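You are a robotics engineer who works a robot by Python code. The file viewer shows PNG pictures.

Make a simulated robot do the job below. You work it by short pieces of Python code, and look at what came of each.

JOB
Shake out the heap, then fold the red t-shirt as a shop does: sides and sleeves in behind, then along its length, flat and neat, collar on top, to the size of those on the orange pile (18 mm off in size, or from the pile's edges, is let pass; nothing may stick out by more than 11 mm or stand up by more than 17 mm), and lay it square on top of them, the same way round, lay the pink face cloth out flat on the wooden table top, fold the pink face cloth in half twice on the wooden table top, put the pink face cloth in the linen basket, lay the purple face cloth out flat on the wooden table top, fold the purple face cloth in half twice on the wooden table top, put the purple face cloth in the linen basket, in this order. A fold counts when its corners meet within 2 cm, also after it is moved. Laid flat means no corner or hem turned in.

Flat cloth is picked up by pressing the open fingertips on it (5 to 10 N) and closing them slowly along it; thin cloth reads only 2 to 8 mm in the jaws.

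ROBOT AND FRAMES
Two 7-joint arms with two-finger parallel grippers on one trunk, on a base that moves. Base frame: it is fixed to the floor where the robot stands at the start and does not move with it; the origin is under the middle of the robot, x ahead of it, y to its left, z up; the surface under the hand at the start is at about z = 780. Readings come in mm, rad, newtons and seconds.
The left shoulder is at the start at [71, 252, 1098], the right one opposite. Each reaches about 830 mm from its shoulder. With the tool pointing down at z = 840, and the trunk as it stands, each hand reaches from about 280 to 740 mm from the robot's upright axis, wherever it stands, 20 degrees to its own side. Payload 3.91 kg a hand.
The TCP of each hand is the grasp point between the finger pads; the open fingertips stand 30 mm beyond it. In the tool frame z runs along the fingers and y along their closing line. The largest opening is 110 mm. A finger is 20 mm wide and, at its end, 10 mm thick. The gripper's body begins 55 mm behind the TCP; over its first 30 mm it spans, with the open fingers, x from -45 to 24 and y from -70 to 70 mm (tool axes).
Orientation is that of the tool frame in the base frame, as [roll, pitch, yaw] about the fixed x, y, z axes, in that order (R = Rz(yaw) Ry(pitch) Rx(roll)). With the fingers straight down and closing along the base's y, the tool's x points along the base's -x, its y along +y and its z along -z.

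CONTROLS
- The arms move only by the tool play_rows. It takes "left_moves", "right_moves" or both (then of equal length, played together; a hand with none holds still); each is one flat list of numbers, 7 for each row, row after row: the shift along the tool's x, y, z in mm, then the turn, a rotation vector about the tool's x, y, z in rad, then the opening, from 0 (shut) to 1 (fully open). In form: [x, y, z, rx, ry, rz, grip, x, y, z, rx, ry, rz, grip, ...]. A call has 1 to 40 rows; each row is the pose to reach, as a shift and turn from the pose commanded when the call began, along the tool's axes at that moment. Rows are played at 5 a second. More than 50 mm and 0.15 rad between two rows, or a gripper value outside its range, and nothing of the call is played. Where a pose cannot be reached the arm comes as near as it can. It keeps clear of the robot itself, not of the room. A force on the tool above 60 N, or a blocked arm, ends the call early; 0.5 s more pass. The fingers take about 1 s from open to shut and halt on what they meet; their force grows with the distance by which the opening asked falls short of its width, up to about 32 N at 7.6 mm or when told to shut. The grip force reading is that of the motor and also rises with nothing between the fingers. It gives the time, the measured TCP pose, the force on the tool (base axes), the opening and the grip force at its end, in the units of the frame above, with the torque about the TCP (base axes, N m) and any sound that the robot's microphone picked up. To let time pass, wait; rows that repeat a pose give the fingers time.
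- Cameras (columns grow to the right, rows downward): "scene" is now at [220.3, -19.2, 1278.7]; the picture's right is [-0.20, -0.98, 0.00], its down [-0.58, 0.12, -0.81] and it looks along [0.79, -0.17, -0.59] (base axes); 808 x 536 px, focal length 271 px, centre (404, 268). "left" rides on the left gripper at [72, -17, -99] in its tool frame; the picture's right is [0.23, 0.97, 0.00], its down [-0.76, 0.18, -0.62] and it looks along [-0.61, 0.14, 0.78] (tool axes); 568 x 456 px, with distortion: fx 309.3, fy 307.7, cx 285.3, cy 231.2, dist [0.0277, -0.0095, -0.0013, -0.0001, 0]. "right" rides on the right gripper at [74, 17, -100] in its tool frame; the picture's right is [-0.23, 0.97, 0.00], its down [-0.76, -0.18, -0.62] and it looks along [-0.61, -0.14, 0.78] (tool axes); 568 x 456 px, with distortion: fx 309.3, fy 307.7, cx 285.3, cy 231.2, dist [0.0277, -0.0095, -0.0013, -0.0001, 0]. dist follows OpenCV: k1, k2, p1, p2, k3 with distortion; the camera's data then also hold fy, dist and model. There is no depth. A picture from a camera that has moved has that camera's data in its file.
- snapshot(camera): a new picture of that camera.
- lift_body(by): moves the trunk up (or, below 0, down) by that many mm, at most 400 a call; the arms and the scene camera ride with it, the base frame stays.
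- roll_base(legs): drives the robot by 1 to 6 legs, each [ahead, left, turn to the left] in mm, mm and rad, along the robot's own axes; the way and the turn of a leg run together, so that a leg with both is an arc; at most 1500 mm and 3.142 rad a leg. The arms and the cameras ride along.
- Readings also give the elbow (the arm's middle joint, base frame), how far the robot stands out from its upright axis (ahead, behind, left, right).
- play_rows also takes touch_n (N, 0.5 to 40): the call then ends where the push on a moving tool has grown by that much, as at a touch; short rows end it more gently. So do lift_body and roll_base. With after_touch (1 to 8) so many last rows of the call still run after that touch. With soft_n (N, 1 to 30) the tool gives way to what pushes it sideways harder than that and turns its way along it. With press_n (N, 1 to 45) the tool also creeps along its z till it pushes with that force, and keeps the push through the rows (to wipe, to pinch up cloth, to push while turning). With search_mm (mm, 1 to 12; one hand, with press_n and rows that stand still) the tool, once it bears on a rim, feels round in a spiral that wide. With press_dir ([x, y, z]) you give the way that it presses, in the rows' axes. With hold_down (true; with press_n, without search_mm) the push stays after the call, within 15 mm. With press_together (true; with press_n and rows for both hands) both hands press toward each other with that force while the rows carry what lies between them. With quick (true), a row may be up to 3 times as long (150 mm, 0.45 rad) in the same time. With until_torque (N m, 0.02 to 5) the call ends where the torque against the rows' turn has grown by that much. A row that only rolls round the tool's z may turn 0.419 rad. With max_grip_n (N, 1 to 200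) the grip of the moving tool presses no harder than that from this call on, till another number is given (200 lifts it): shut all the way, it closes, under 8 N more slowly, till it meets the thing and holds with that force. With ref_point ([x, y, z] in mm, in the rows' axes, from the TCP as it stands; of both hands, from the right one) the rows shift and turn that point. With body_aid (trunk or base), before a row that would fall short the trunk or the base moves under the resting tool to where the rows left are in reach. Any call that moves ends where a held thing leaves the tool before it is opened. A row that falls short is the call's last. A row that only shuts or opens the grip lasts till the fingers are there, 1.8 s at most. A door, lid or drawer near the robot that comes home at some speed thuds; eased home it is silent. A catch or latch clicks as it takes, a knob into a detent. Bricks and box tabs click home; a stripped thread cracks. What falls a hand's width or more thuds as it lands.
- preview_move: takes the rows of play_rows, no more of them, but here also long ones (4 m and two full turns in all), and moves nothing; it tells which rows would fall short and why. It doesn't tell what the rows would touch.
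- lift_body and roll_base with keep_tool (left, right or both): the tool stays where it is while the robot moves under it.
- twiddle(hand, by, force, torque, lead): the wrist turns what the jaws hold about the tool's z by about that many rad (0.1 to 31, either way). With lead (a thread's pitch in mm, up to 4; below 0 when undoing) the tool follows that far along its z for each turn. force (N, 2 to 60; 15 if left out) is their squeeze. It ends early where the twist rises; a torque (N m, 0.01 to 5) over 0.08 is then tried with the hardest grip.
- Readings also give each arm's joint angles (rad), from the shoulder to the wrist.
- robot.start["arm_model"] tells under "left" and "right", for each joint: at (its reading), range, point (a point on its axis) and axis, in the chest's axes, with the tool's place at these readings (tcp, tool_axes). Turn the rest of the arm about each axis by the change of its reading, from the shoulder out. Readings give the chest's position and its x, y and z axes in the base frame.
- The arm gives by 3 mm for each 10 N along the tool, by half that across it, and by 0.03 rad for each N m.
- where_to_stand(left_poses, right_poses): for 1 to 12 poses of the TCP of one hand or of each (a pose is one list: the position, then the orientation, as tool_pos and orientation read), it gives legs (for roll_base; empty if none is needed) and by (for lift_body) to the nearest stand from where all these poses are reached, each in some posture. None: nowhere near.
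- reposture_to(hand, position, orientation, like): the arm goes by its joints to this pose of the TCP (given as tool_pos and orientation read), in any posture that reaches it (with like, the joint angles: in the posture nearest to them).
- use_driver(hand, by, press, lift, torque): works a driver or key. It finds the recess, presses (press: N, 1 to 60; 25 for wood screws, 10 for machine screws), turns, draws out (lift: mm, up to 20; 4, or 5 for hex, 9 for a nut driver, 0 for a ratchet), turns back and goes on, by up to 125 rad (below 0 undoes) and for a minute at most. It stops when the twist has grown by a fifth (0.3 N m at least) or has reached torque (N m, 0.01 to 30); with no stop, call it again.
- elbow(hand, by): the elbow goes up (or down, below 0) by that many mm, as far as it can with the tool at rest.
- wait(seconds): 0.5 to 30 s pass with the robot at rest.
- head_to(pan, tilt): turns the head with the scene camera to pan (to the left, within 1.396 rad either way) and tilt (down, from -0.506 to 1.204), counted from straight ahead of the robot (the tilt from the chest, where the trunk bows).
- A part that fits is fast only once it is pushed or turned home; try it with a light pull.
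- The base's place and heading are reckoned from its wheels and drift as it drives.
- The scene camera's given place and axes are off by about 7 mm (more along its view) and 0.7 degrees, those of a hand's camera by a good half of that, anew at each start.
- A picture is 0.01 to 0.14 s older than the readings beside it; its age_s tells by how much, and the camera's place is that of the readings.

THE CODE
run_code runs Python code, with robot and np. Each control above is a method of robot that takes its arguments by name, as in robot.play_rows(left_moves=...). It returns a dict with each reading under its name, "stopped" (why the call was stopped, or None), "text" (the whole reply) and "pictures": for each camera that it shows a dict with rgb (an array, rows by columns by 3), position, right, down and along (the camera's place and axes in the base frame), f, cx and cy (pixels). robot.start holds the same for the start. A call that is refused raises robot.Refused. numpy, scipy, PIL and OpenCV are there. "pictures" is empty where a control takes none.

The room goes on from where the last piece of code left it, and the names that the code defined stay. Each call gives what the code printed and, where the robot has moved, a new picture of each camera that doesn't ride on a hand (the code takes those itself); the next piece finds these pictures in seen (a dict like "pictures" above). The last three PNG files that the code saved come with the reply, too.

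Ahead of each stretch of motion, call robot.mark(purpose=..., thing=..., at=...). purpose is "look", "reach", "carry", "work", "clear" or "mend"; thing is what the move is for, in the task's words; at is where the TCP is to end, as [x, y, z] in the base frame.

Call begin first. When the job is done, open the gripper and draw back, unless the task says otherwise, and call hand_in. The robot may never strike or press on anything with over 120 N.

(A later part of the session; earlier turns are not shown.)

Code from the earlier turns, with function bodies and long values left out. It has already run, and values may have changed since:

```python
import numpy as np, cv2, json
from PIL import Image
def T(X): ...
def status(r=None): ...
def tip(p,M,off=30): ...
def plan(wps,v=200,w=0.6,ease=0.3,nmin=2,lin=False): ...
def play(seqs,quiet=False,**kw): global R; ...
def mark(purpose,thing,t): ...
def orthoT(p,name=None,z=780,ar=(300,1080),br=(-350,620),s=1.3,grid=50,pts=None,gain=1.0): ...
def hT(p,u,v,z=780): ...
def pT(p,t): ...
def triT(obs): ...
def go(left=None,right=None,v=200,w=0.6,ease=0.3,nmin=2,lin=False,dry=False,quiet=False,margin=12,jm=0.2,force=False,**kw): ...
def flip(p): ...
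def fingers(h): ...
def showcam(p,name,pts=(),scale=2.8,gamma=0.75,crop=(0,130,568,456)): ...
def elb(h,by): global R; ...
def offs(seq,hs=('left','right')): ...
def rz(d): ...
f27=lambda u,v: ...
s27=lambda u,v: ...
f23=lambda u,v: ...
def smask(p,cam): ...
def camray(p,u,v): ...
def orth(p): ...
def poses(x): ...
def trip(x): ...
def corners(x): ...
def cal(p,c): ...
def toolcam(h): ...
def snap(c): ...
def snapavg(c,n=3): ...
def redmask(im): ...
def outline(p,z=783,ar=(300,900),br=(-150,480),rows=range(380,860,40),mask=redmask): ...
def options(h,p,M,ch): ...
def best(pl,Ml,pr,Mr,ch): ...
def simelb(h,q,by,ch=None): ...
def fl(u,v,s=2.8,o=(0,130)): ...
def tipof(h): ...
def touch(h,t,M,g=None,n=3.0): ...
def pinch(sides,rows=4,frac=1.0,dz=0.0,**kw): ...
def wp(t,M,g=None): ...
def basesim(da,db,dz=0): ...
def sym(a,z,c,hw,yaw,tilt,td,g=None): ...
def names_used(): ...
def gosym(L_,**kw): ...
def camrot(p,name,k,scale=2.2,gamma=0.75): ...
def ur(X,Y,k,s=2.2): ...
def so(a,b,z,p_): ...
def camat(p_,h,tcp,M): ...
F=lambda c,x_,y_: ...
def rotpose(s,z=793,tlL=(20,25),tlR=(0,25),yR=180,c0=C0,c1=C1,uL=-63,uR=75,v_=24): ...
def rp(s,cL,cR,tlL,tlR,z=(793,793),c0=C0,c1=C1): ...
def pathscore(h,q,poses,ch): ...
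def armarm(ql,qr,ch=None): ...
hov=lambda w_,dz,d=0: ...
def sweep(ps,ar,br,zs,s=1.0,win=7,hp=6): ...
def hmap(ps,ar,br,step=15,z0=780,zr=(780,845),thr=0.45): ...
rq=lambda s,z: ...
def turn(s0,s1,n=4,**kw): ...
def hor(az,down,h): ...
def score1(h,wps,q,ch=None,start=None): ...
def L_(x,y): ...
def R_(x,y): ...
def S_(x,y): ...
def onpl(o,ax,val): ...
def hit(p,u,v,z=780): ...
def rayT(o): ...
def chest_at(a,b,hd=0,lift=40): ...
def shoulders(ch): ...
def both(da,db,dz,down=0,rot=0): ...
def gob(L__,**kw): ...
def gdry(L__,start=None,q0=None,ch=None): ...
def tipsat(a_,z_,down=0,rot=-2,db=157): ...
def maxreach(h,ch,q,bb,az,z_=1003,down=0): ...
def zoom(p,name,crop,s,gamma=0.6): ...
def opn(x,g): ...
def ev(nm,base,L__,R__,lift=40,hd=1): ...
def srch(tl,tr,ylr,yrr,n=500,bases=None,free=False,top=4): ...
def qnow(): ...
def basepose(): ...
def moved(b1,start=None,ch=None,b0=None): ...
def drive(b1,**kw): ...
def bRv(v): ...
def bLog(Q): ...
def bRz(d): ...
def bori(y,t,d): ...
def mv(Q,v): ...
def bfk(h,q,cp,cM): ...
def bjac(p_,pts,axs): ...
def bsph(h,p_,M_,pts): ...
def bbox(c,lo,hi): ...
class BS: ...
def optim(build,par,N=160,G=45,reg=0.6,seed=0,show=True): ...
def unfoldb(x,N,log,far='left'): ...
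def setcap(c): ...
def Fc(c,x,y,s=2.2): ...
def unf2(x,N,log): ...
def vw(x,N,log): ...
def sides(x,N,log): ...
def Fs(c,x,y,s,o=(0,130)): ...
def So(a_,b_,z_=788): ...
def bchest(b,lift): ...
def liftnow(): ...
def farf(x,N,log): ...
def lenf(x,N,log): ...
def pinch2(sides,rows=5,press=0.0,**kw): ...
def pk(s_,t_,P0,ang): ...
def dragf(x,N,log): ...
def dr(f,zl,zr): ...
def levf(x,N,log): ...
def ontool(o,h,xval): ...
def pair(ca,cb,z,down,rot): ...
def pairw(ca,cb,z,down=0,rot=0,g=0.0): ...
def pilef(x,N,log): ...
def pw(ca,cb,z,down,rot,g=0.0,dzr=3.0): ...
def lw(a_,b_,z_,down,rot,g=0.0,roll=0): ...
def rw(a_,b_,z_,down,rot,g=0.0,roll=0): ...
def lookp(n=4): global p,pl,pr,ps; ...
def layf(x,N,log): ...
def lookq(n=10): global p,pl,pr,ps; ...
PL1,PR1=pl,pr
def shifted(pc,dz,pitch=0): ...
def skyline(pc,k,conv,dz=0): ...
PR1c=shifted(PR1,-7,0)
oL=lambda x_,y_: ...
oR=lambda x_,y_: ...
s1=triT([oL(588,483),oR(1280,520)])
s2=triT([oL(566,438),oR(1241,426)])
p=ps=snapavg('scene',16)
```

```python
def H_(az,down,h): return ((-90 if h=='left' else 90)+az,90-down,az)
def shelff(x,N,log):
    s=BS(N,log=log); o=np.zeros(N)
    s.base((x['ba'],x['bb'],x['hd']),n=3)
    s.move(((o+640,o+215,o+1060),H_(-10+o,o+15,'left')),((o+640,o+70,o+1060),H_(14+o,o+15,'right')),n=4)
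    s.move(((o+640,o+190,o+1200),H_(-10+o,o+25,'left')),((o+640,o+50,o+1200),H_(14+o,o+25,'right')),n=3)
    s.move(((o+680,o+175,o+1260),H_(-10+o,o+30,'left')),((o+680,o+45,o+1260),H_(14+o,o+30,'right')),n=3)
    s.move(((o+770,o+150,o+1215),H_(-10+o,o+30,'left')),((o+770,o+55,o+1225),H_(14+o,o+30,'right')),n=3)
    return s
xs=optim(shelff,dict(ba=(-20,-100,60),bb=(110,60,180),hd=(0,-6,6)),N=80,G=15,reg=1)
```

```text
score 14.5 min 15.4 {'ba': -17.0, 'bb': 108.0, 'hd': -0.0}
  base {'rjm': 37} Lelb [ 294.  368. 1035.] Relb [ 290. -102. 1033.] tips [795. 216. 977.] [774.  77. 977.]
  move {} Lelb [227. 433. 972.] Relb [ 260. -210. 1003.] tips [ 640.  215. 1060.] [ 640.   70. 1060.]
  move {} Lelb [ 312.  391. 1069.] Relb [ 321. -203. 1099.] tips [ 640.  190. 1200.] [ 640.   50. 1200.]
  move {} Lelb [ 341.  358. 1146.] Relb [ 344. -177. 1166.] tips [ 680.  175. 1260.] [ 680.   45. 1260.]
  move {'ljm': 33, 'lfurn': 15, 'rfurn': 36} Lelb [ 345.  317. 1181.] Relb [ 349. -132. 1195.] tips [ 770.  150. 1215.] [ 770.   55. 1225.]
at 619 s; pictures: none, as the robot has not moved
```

```python
mark('reach','pink face cloth',(655,110,1275))
drive((-17,108,0))
p=ps=snapavg('scene',10); PSa=ps
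go(left=[wp((690,218,1000),hor(-11,12,'left')),wp((632,205,1100),hor(-10,18,'left')),wp((635,188,1205),hor(-10,26,'left')),wp((680,175,1262),hor(-10,30,'left'),0.3)],
   right=[wp((690,72,1000),hor(13,10,'right')),wp((632,62,1100),hor(14,18,'right')),wp((635,48,1205),hor(14,26,'right')),wp((680,40,1262),hor(14,30,'right'),0.3)],v=200)
pl=snapavg('left',4); pr=snapavg('right',4); camrot(pl,'l.png',1,2.2,0.9); camrot(pr,'r.png',-1,2.2,0.9)
p=ps=snapavg('scene',12); u_,v_=np.array(pT(ps,(930,340,860))).round().astype(int); zoom(ps,'s.png',(u_-60,v_-40,u_+60,v_+50),9,0.55)
```

```text
t 621.1 stopped None
  left [770.2 227.9 982.4] z [ 0.96 -0.23 -0.18] y [ 0.18 -0.02  0.98] w 32.5 gf 0.0 F [ 0.3 -2.2 -0.8] elb [ 297.  370. 1035.] q [ 1.19  0.08 -0.63  0.82 -0.05 -0.25 -0.96]
  right [749.7  77.3 980.9] z [ 0.98  0.14 -0.13] y [-0.13  0.02 -0.99] w 32.8 gf 0.0 F [ 0.9  0.2 -1.1] elb [ 296. -100. 1034.] q [ 1.19 -0.06 -0.75  0.79 -0.74 -0.44 -0.23]
base [-12.55 106.18] 0.009 [820.0, 280.0, 330.0, 320.0] chest [   1.32  107.98 1226.2 ] [ 0.96  0.01 -0.28] [-475.0, 40.0]
pose [-12.5 106.2   0.5]
  sim left ikerr 0.0 jm 0.41 j2 {} q [ 1.54  0.01 -0.5   1.45  0.25 -1.56 -1.16] elb [ 344.  351. 1142.]
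  sim right ikerr 0.1 jm 0.38 j2 {} q [ 1.63  0.19 -0.7   1.47  0.5  -1.47 -1.05] elb [ 349. -186. 1168.]
  arm-arm 87
left joints allow a turn about the tool's z of: [2.443, -1.571]|right joints allow a turn about the tool's z of: [2.618, -2.443]|stops so far: 6
t 624.0 stopped None
  left [ 654.1  180.4 1277.1] z [ 0.85 -0.15 -0.5 ] y [ 0.49 -0.09  0.87] w 32.5 gf 0.1 F [ 0.3 -2.  -0.3] elb [ 344.  353. 1142.] q [ 1.54  0.02 -0.5   1.45  0.26 -1.56 -1.16]
  right [ 654.2   34.2 1276.9] z [ 0.84  0.21 -0.5 ] y [-0.48 -0.12 -0.87] w 32.8 gf 0.0 F [ 0.3  0.2 -0.5] elb [ 349. -187. 1168.] q [ 1.63  0.19 -0.7   1.47  0.51 -1.46 -1.04]
at 624 s; pictures: scene, l.png, r.png, s.png
```

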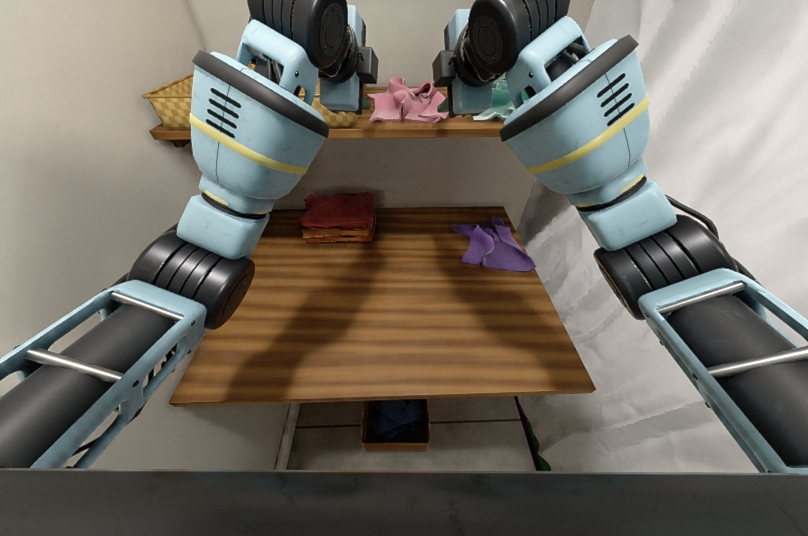

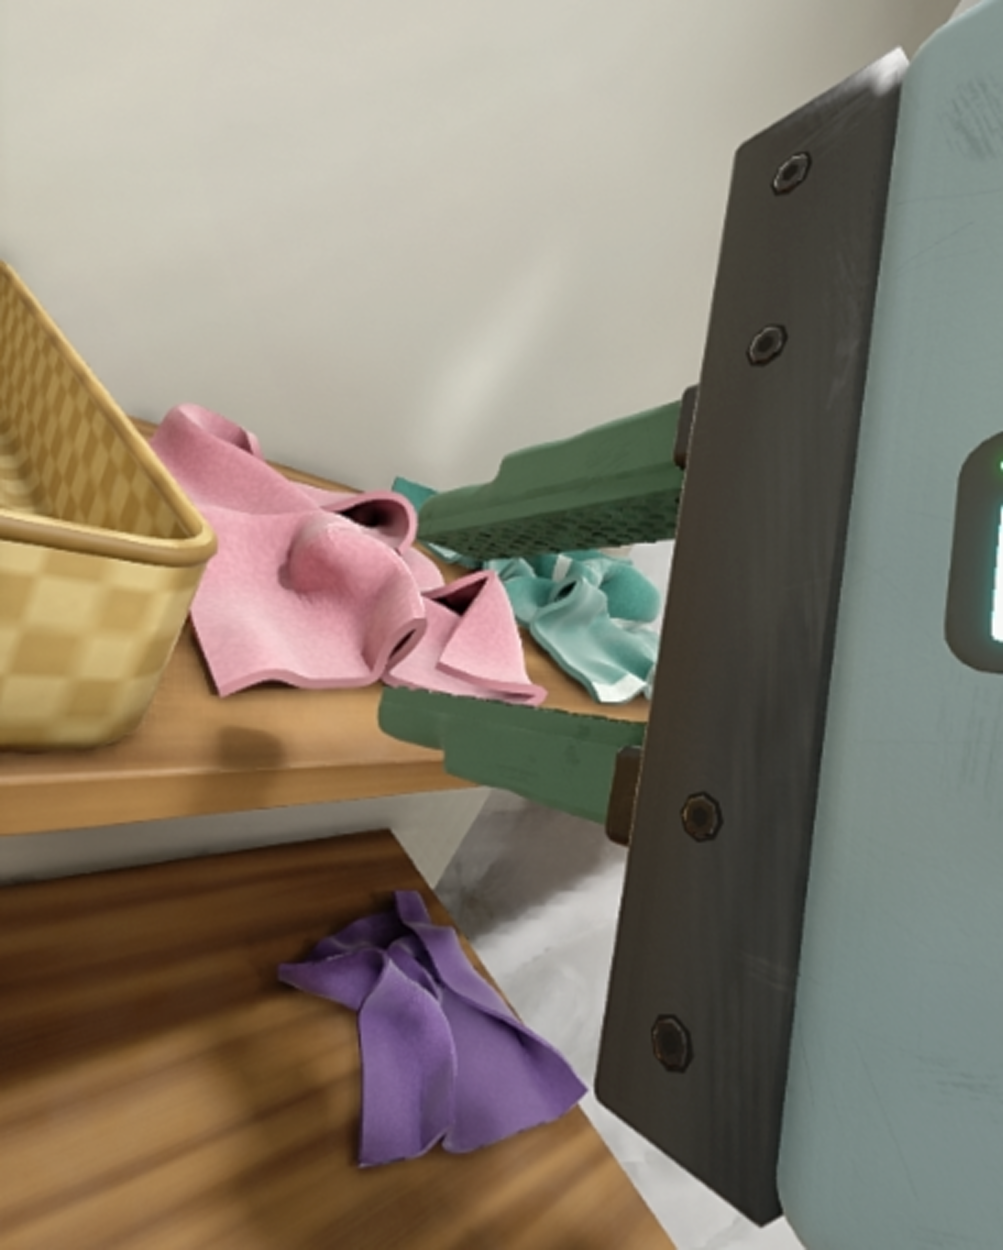

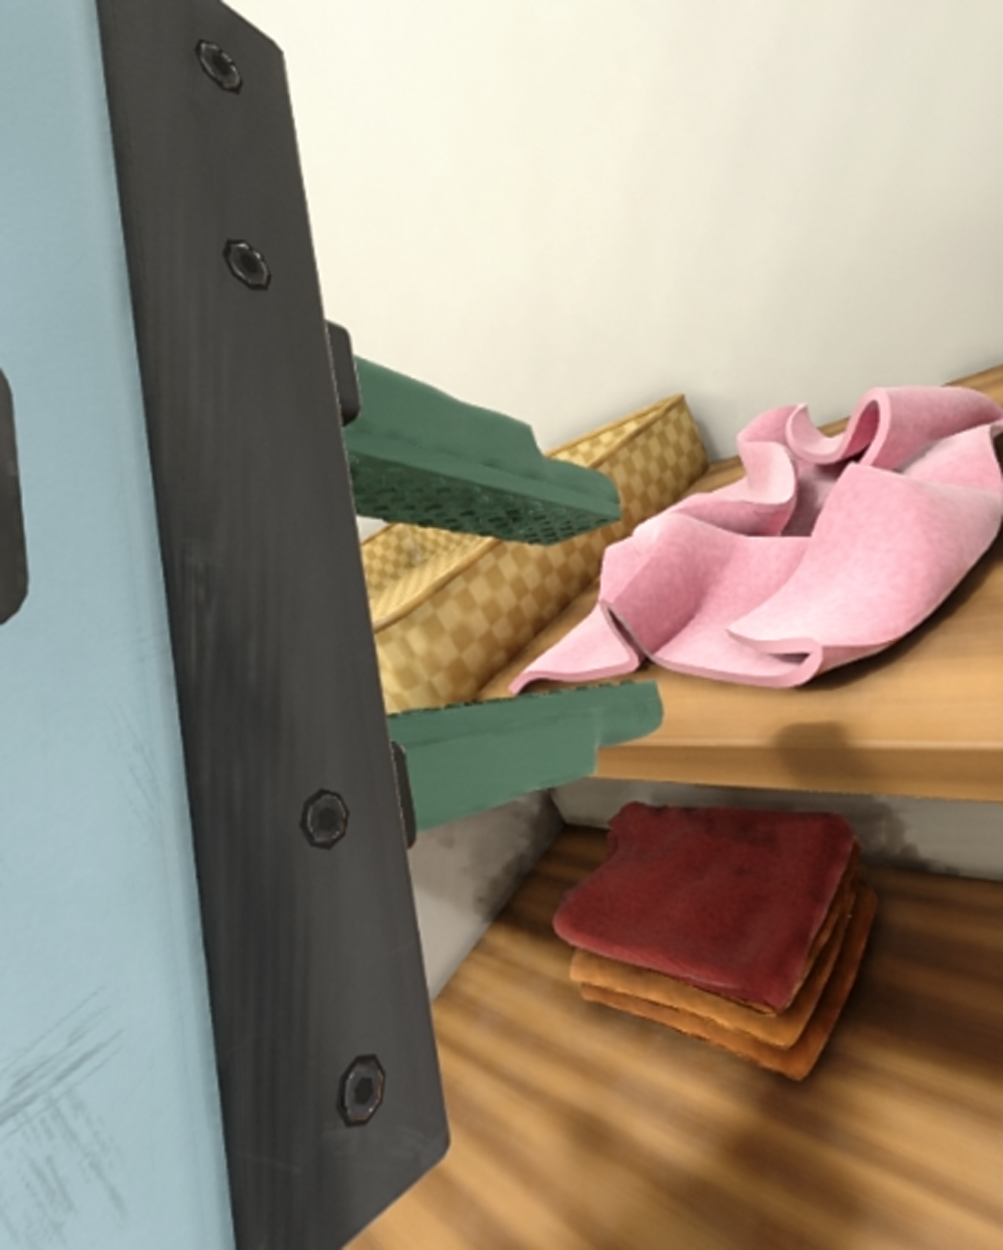

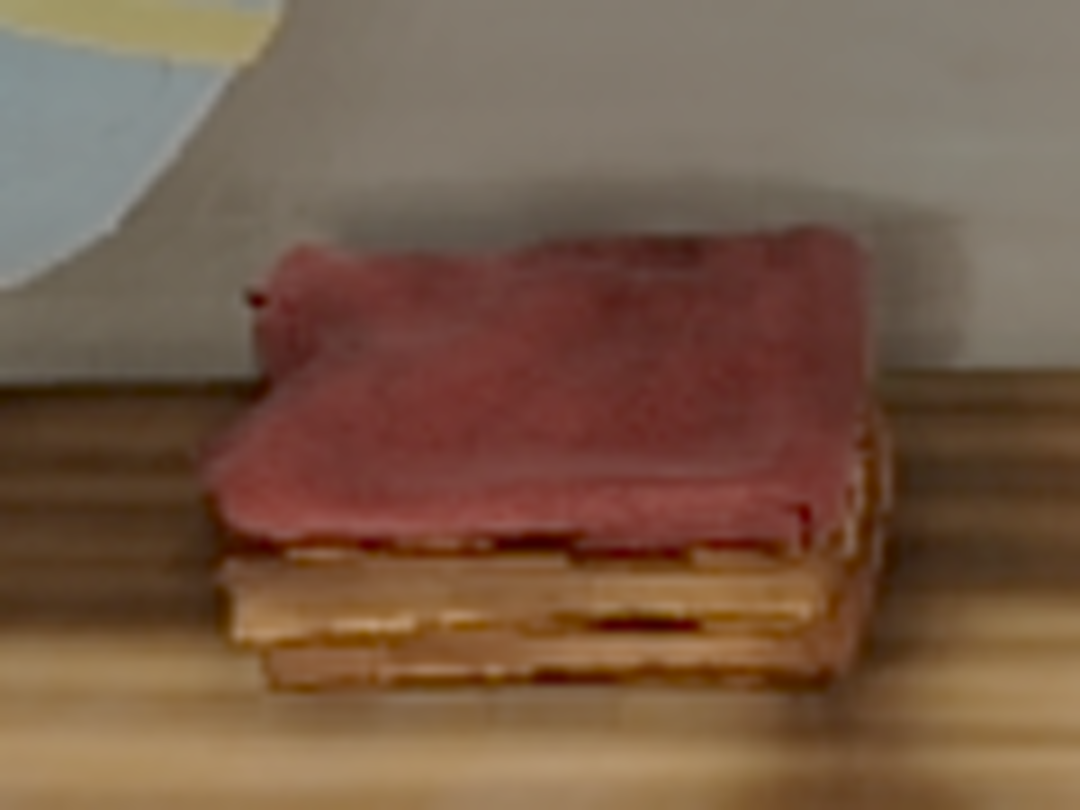

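```python
pr=snapavg('right',10); pl=snapavg('left',6)
o1=orthoT(pr,None,z=866,ar=(790,1070),br=(180,510),s=2.2,grid=20,gain=1.8); o2=orthoT(ps,None,z=866,ar=(790,1070),br=(180,510),s=2.2,grid=20,gain=2.6)
Image.fromarray(np.hstack([o1,o2])).save('o.png')
print('left corner',triT([L_(221,695),R_(512,692)]))
print('flap corner',triT([L_(438,662),R_(728,630)]))
print('pleat bottom',triT([L_(381,680),R_(645,657)]),'pleat top',triT([L_(421,620),R_(602,602)]))
print('fold',triT([L_(545,693),R_(820,660)]),'flap peak',triT([L_(492,571),R_(850,463)]))
zsh=triT([L_(221,695),R_(512,692)])[0][2]-1
print('shelf edge',[onpl(L_(*q_),2,zsh).tolist() for q_ in ((2,782),(220,768),(440,760))],[onpl(R_(*q_),2,zsh+2).tolist() for q_ in ((660,745),(1000,752))])
print('basket corner',onpl(L_(215,540),2,1278),onpl(L_(100,748),2,zsh),onpl(L_(140,720),2,zsh+5))
orthoT(pl,'o2.png',z=zsh+4,ar=(690,960),br=(-30,260),s=3,grid=20)
```

```text
left corner (array([ 747.2,  176.9, 1195.1]), [4.2, 4.2])
flap corner (array([ 769.6,   74.6, 1203. ]), [3.2, 3.2])
pleat bottom (array([ 761. ,  108.1, 1198.3]), [4.9, 4.9]) pleat top (array([ 754.6,  108.2, 1228.8]), [3.2, 3.2])
fold (array([ 740.8,   31. , 1208. ]), [1.5, 1.5]) flap peak (array([ 806. ,   33.3, 1238.7]), [2.9, 2.9])
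shelf edge [[704.3, 237.3, 1194.1], [707.2, 189.7, 1194.1], [708.8, 110.0, 1194.1]] [[718.9, 77.9, 1196.1], [720.7, -10.0, 1196.1]]
basket corner [ 655.4  236.3 1278. ] [ 715.6  216.9 1194.1] [ 720.7  208.2 1199.1]
at 624 s; pictures: o.png, o2.png
```

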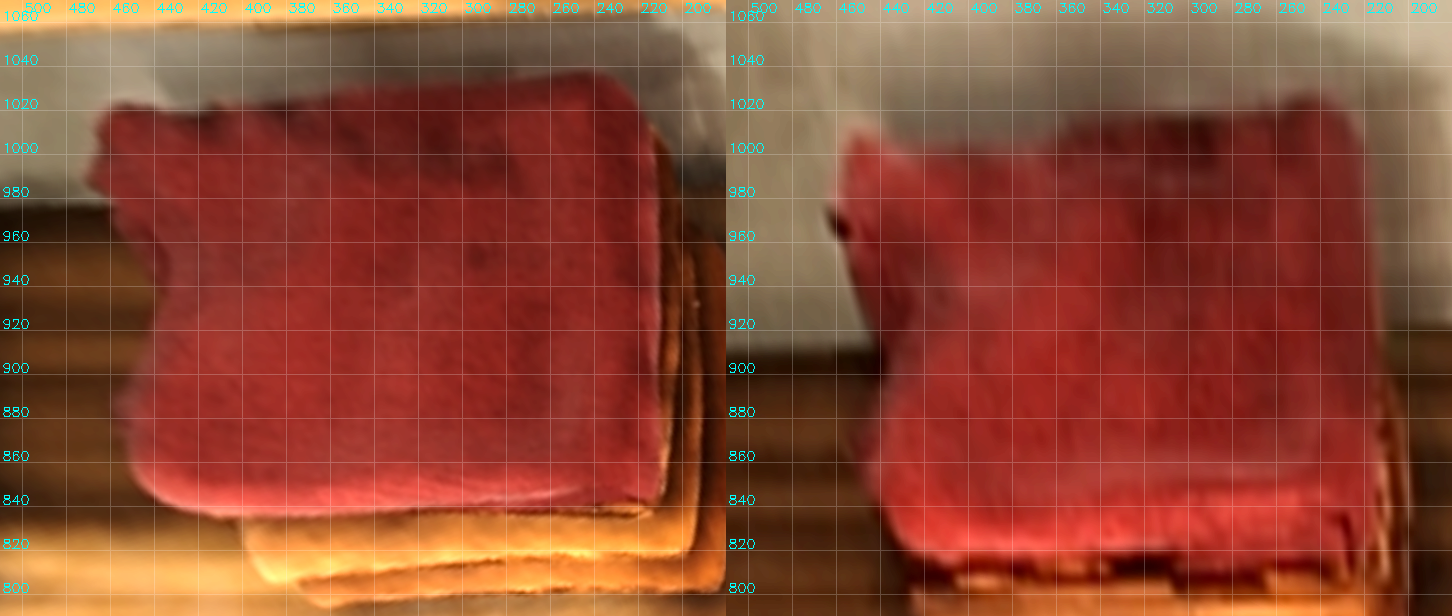

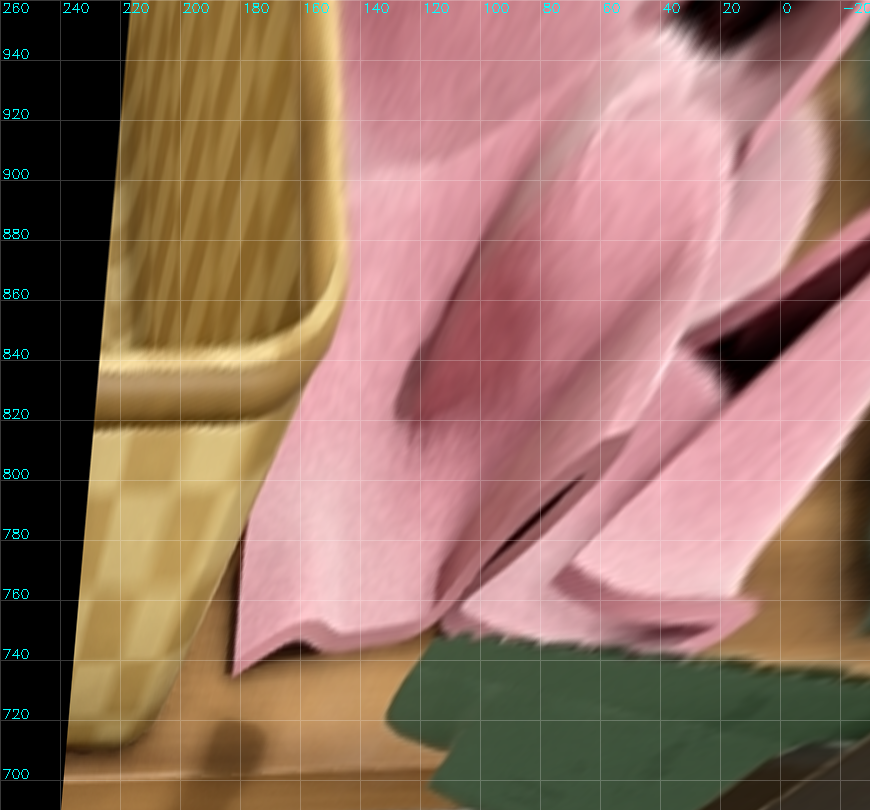

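```python
zoom(PSa,'s.png',(130,50,400,150),5,0.9)
u_,v_=pT(PSa,(720,200,1260)); print(u_,v_)
for z_ in (1245,1255,1265,1275): X=onpl(L_(205,548),2,z_); print(z_,X,(np.array(pT(PSa,X))-[130,50]+.5)*5)
```

```text
354.4715754060627 87.83414952517646
1245 [ 732.1  204.  1245. ] [1123.62  229.11]
1255 [ 707.7  214.5 1255. ] [1082.74  215.88]
1265 [ 683.4  225.  1265. ] [1037.76  201.23]
1275 [ 659.1  235.5 1275. ] [987.97 185.02]
at 624 s; pictures: s.png
```

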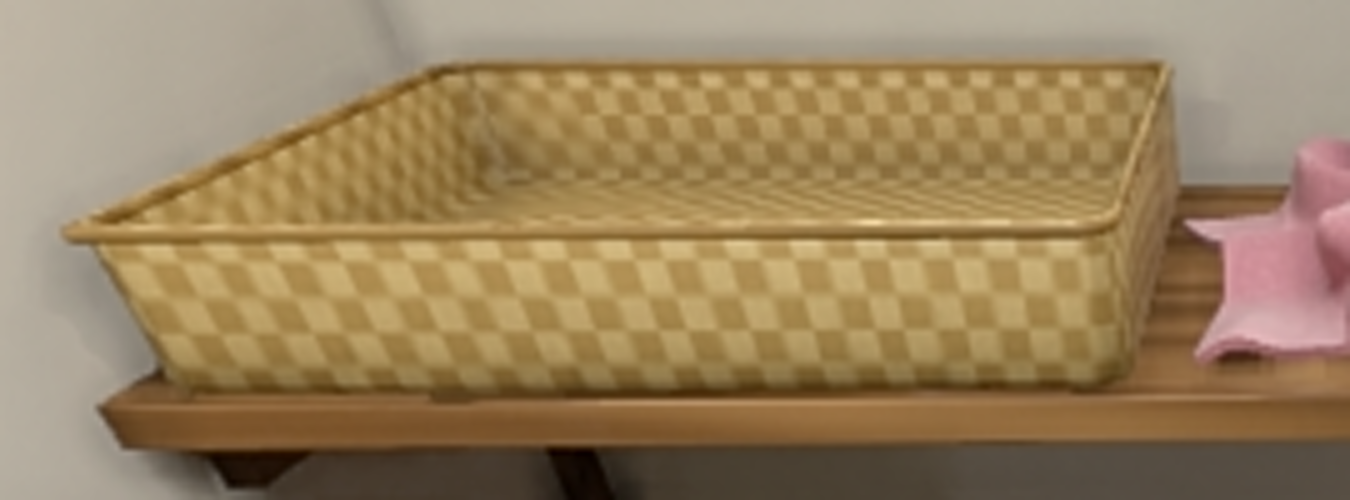

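```python
MS=hor(0,35,'left'); yup=MS[:,1]; print(yup)
def upw(U,w_,M_=MS,sg=1): return wp(np.array(U,float)-sg*M_[:,1]*w_/2,M_,w_/110)
mark('reach','pink face cloth',tip(np.array([795,157,1196])-yup*52,MS))
go(left=[upw((700,162,1245),104),upw((745,158,1222),104),upw((793,157,1217),104)],v=130,margin=-40)
w_=upw((793,157,1188),104); touch('left',w_[0]+30*MS[:,2],MS,n=3.5)
U=tipof('left')+yup*52; print('U',U)
pl=snapavg('left',3); pr=snapavg('right',3); camrot(pl,'l.png',1,2.2,0.9); camrot(pr,'r.png',-1,2.2,0.9)
```

```text
[0.57 0.   0.82]
  sim left ikerr 0.0 jm 0.27 j2 {'shelf': (32, 'body'), 'basket': (17, 'body')} q [ 1.62 -0.13 -0.58  0.88  0.11 -1.27 -1.02] elb [ 344.  302. 1169.]
left joints allow a turn about the tool's z of: [2.269, -1.92]|stops so far: 6
t 626.1 stopped None
  left [ 737.8  157.  1191.4] z [ 0.82 -0.   -0.57] y [ 0.57 -0.    0.82] w 104.2 gf 0.0 F [ 0.3 -1.8 -0.2] elb [ 344.  303. 1168.] q [ 1.62 -0.13 -0.58  0.89  0.12 -1.27 -1.02]
  right [ 654.2   34.3 1276.9] z [ 0.84  0.21 -0.5 ] y [-0.48 -0.12 -0.87] w 32.8 gf 0.1 F [ 0.4  0.4 -0.6] elb [ 349. -187. 1168.] q [ 1.63  0.2  -0.7   1.47  0.51 -1.46 -1.04]
left joints allow a turn about the tool's z of: [2.269, -1.92]|stops so far: 6|stopped in row 6 (left hand): the force on the tool changed by as much as was asked; the commanded pose now lies on the row's line, as far along as the tool got
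left touch at [ 763.12  157.57 1152.09] F [ 0.5 -2.   2.4] True
U [ 792.94  157.57 1194.69]
at 628 s; pictures: scene, l.png, r.png
```

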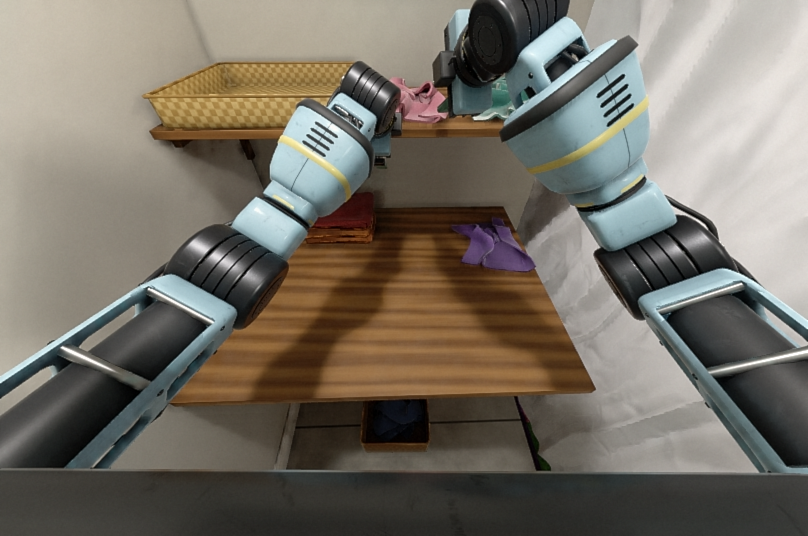

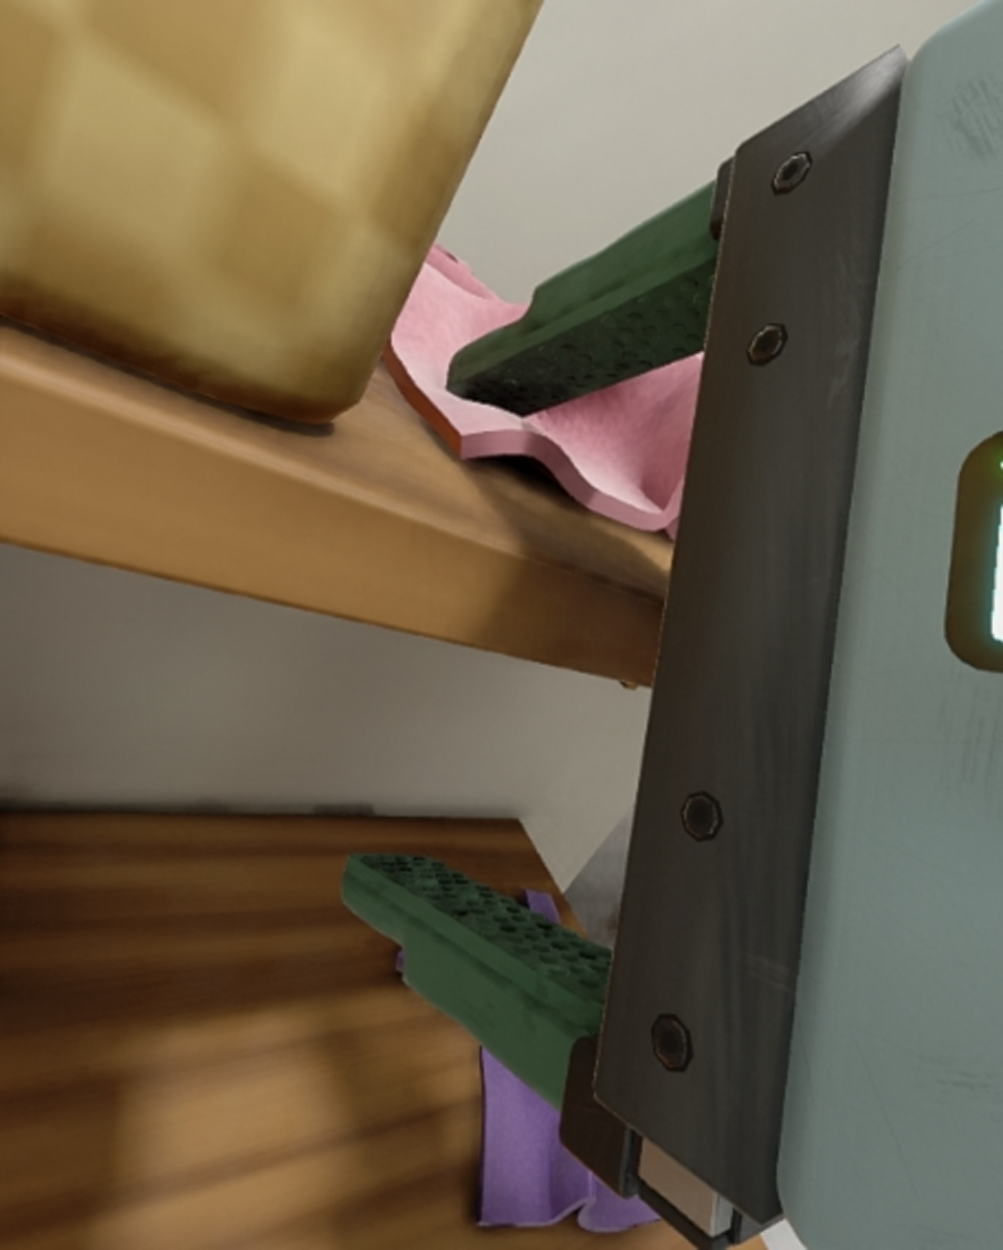

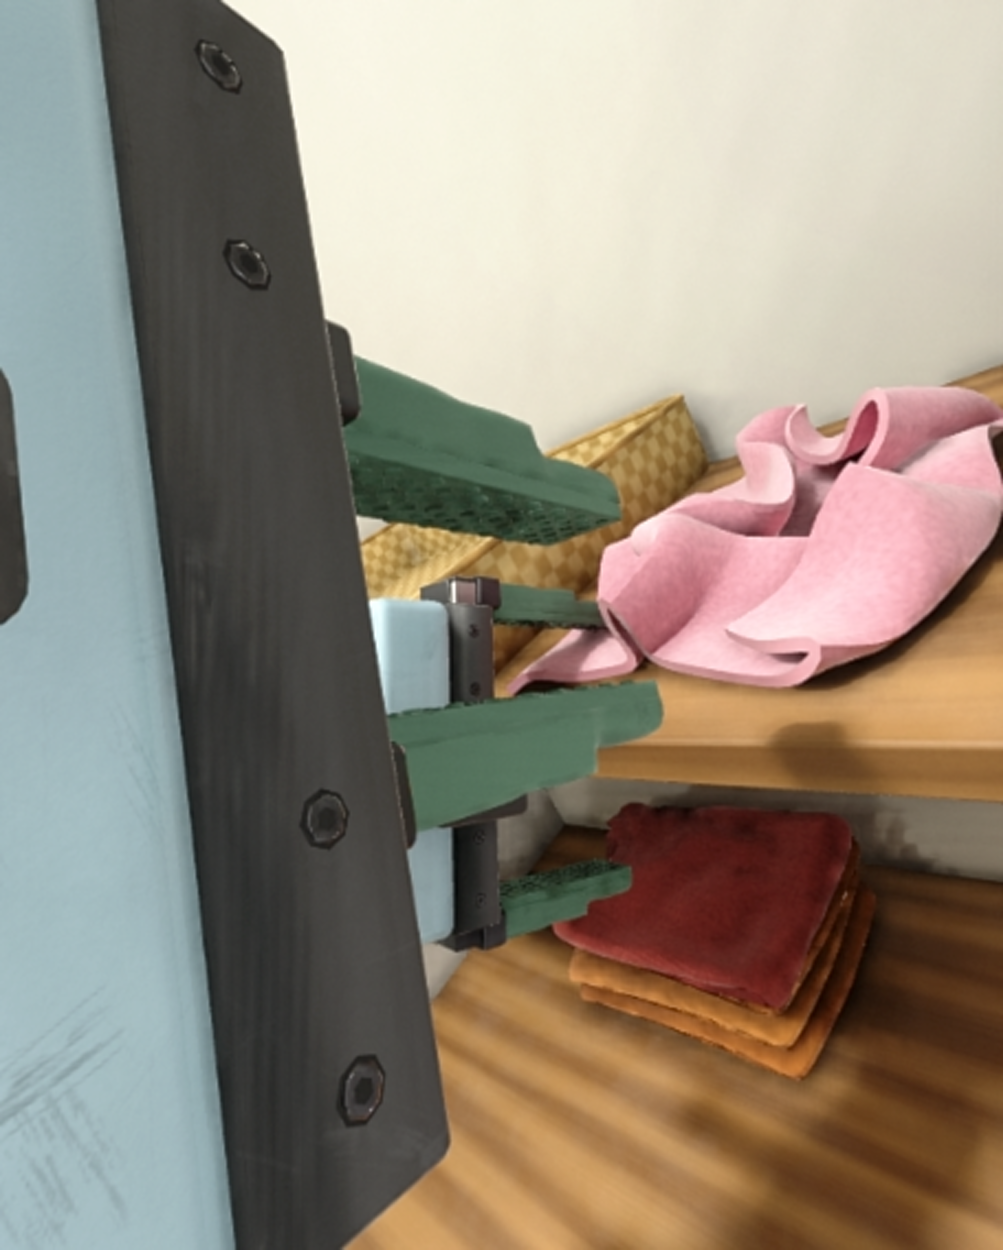

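```python
mark('work','pink face cloth',tip(np.array([724,157,1194])-yup*52,MS))
go(left=[upw((790,157.5,1194),104),upw((724,157.5,1194),104)],v=70,margin=-40,quiet=True); status()
pl=snapavg('left',3); pr=snapavg('right',3); camrot(pl,'l.png',1,2.2,0.9); camrot(pr,'r.png',-1,2.2,0.9)
```

```text
left joints allow a turn about the tool's z of: [2.793, -1.396]|stops so far: 6
t 629.7 stopped None
  left [ 669.5  157.2 1168.8] z [ 0.82 -0.   -0.57] y [ 0.57 -0.    0.82] w 104.8 gf 1.6 F [ 1.4 -1.7  3. ] elb [ 329.  332. 1099.] q [ 1.41 -0.04 -0.62  1.35  0.07 -1.5  -0.96]
  right [ 654.2   34.1 1276.9] z [ 0.84  0.21 -0.5 ] y [-0.48 -0.12 -0.87] w 32.8 gf 0.1 F [ 0.4  0.4 -0.6] elb [ 349. -187. 1168.] q [ 1.63  0.2  -0.7   1.47  0.51 -1.46 -1.04]
at 630 s; pictures: scene, l.png, r.png
```

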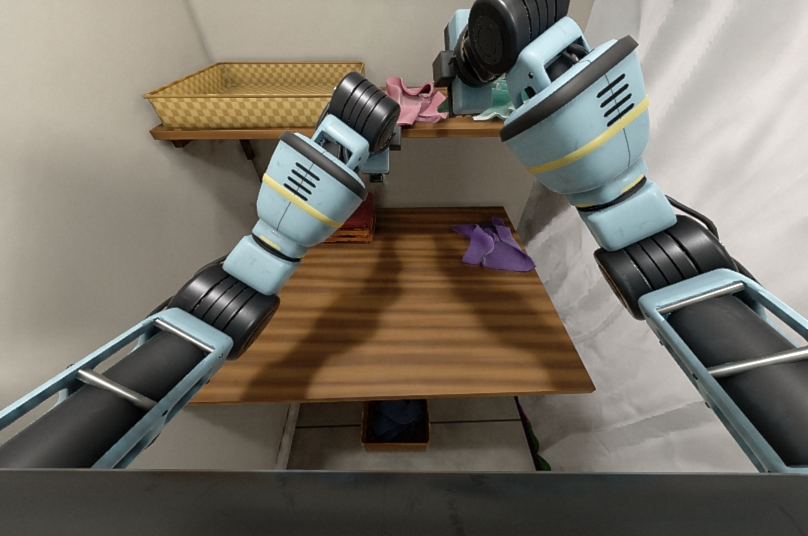

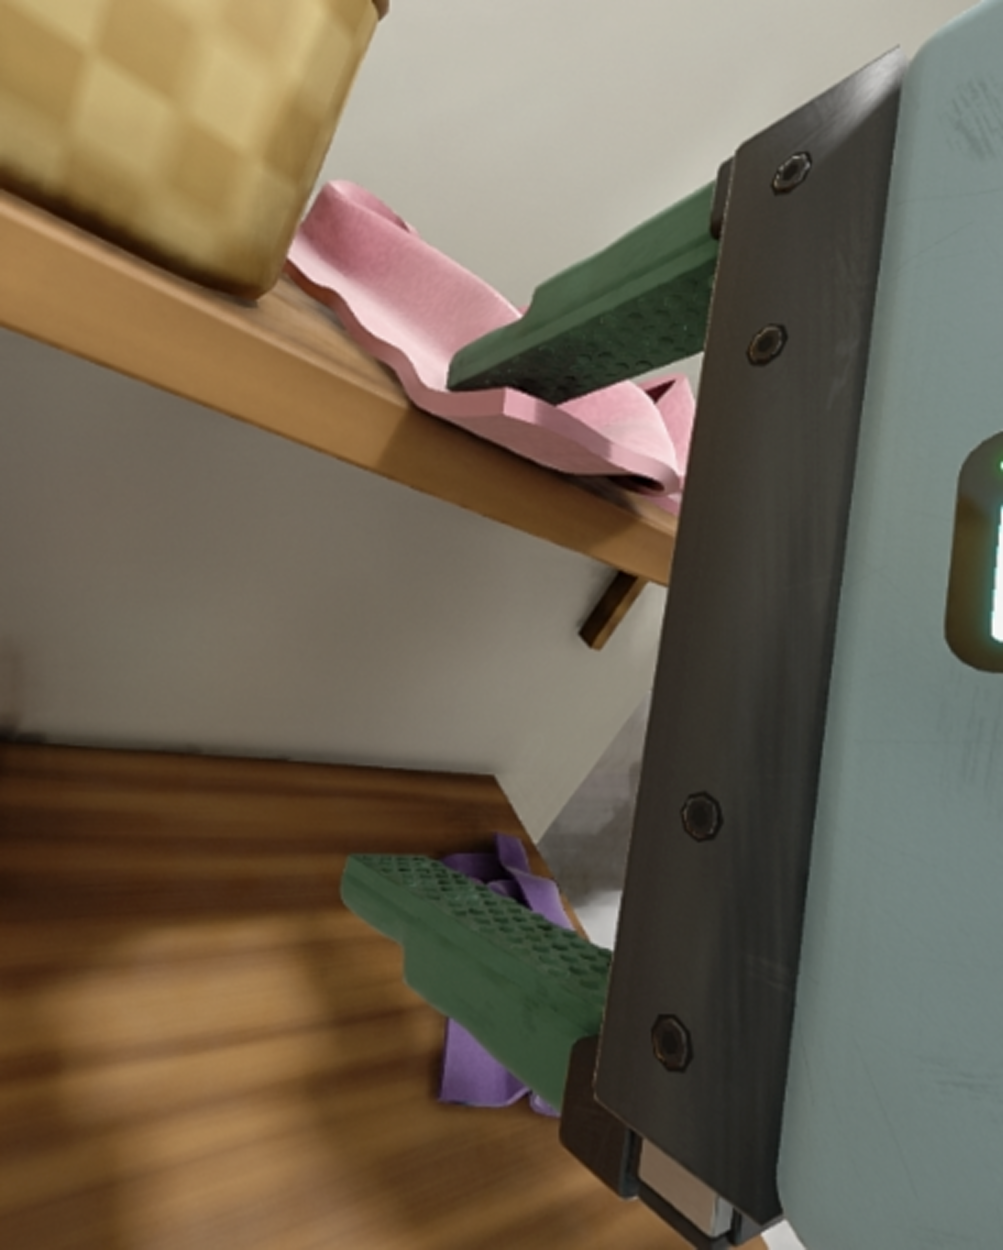

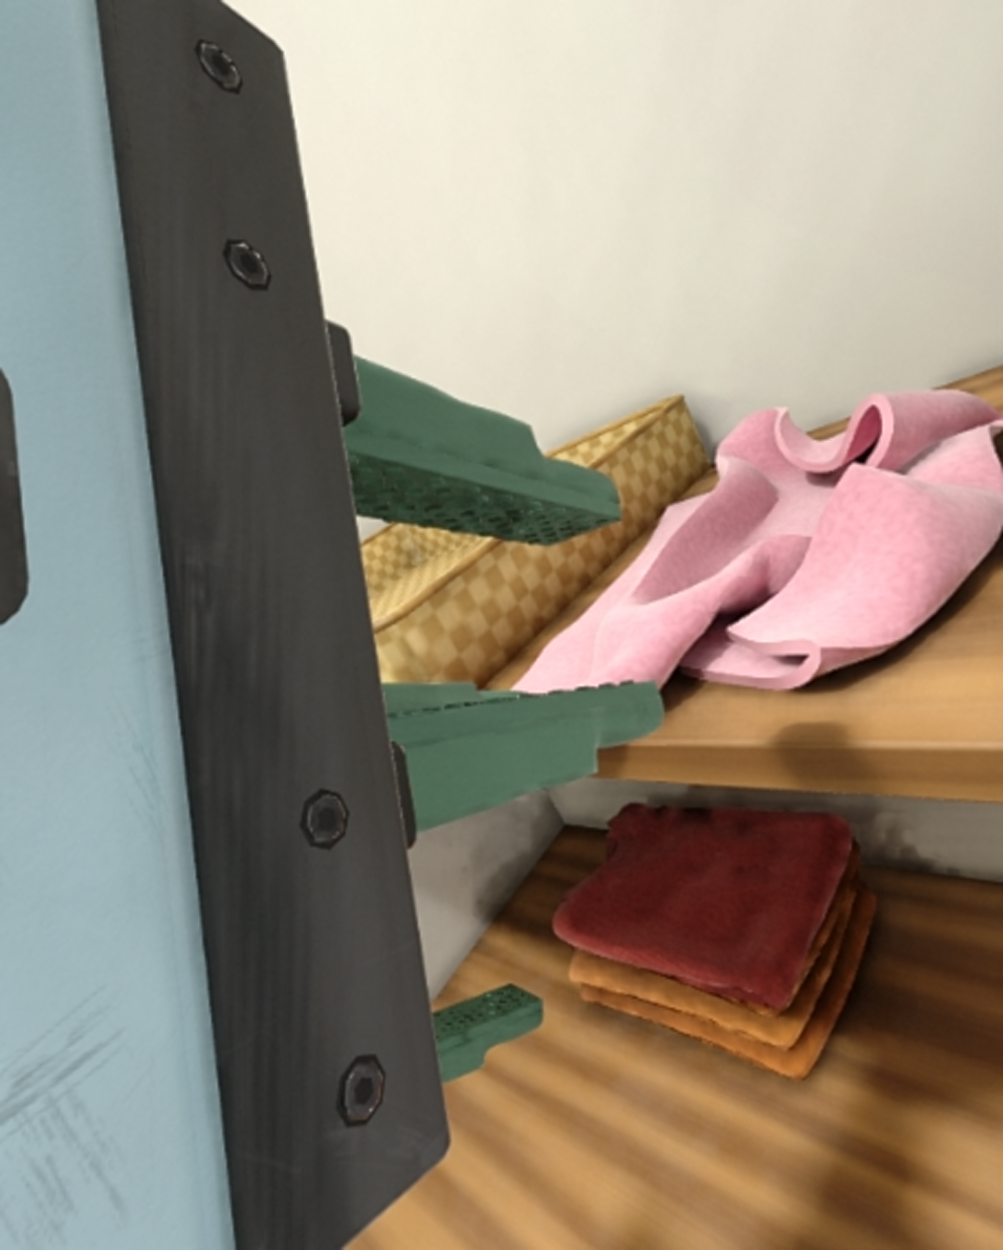

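```python
import inspect
status()
```

```text
t 629.7 stopped None
  left [ 669.5  157.2 1168.8] z [ 0.82 -0.   -0.57] y [ 0.57 -0.    0.82] w 104.8 gf 1.6 F [ 1.4 -1.7  3. ] elb [ 329.  332. 1099.] q [ 1.41 -0.04 -0.62  1.35  0.07 -1.5  -0.96]
  right [ 654.2   34.1 1276.9] z [ 0.84  0.21 -0.5 ] y [-0.48 -0.12 -0.87] w 32.8 gf 0.1 F [ 0.4  0.4 -0.6] elb [ 349. -187. 1168.] q [ 1.63  0.2  -0.7   1.47  0.51 -1.46 -1.04]
at 630 s; pictures: none, as the robot has not moved
```

```python
pl=snapavg('left',2); pr=snapavg('right',2); p=snapavg('scene',2)
camrot(pl,'l.png',1,2.2,0.75); camrot(pr,'r.png',-1,2.2,0.75); 
zoom(p,'s.png',(0,0,808,536),1.6,0.8)
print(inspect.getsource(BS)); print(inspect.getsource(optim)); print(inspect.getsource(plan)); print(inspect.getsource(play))
```

```text
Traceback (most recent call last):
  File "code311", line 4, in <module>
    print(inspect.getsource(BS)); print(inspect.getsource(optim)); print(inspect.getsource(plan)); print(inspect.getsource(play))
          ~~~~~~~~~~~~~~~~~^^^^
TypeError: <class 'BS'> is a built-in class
at 630 s; pictures: l.png, r.png, s.png
```

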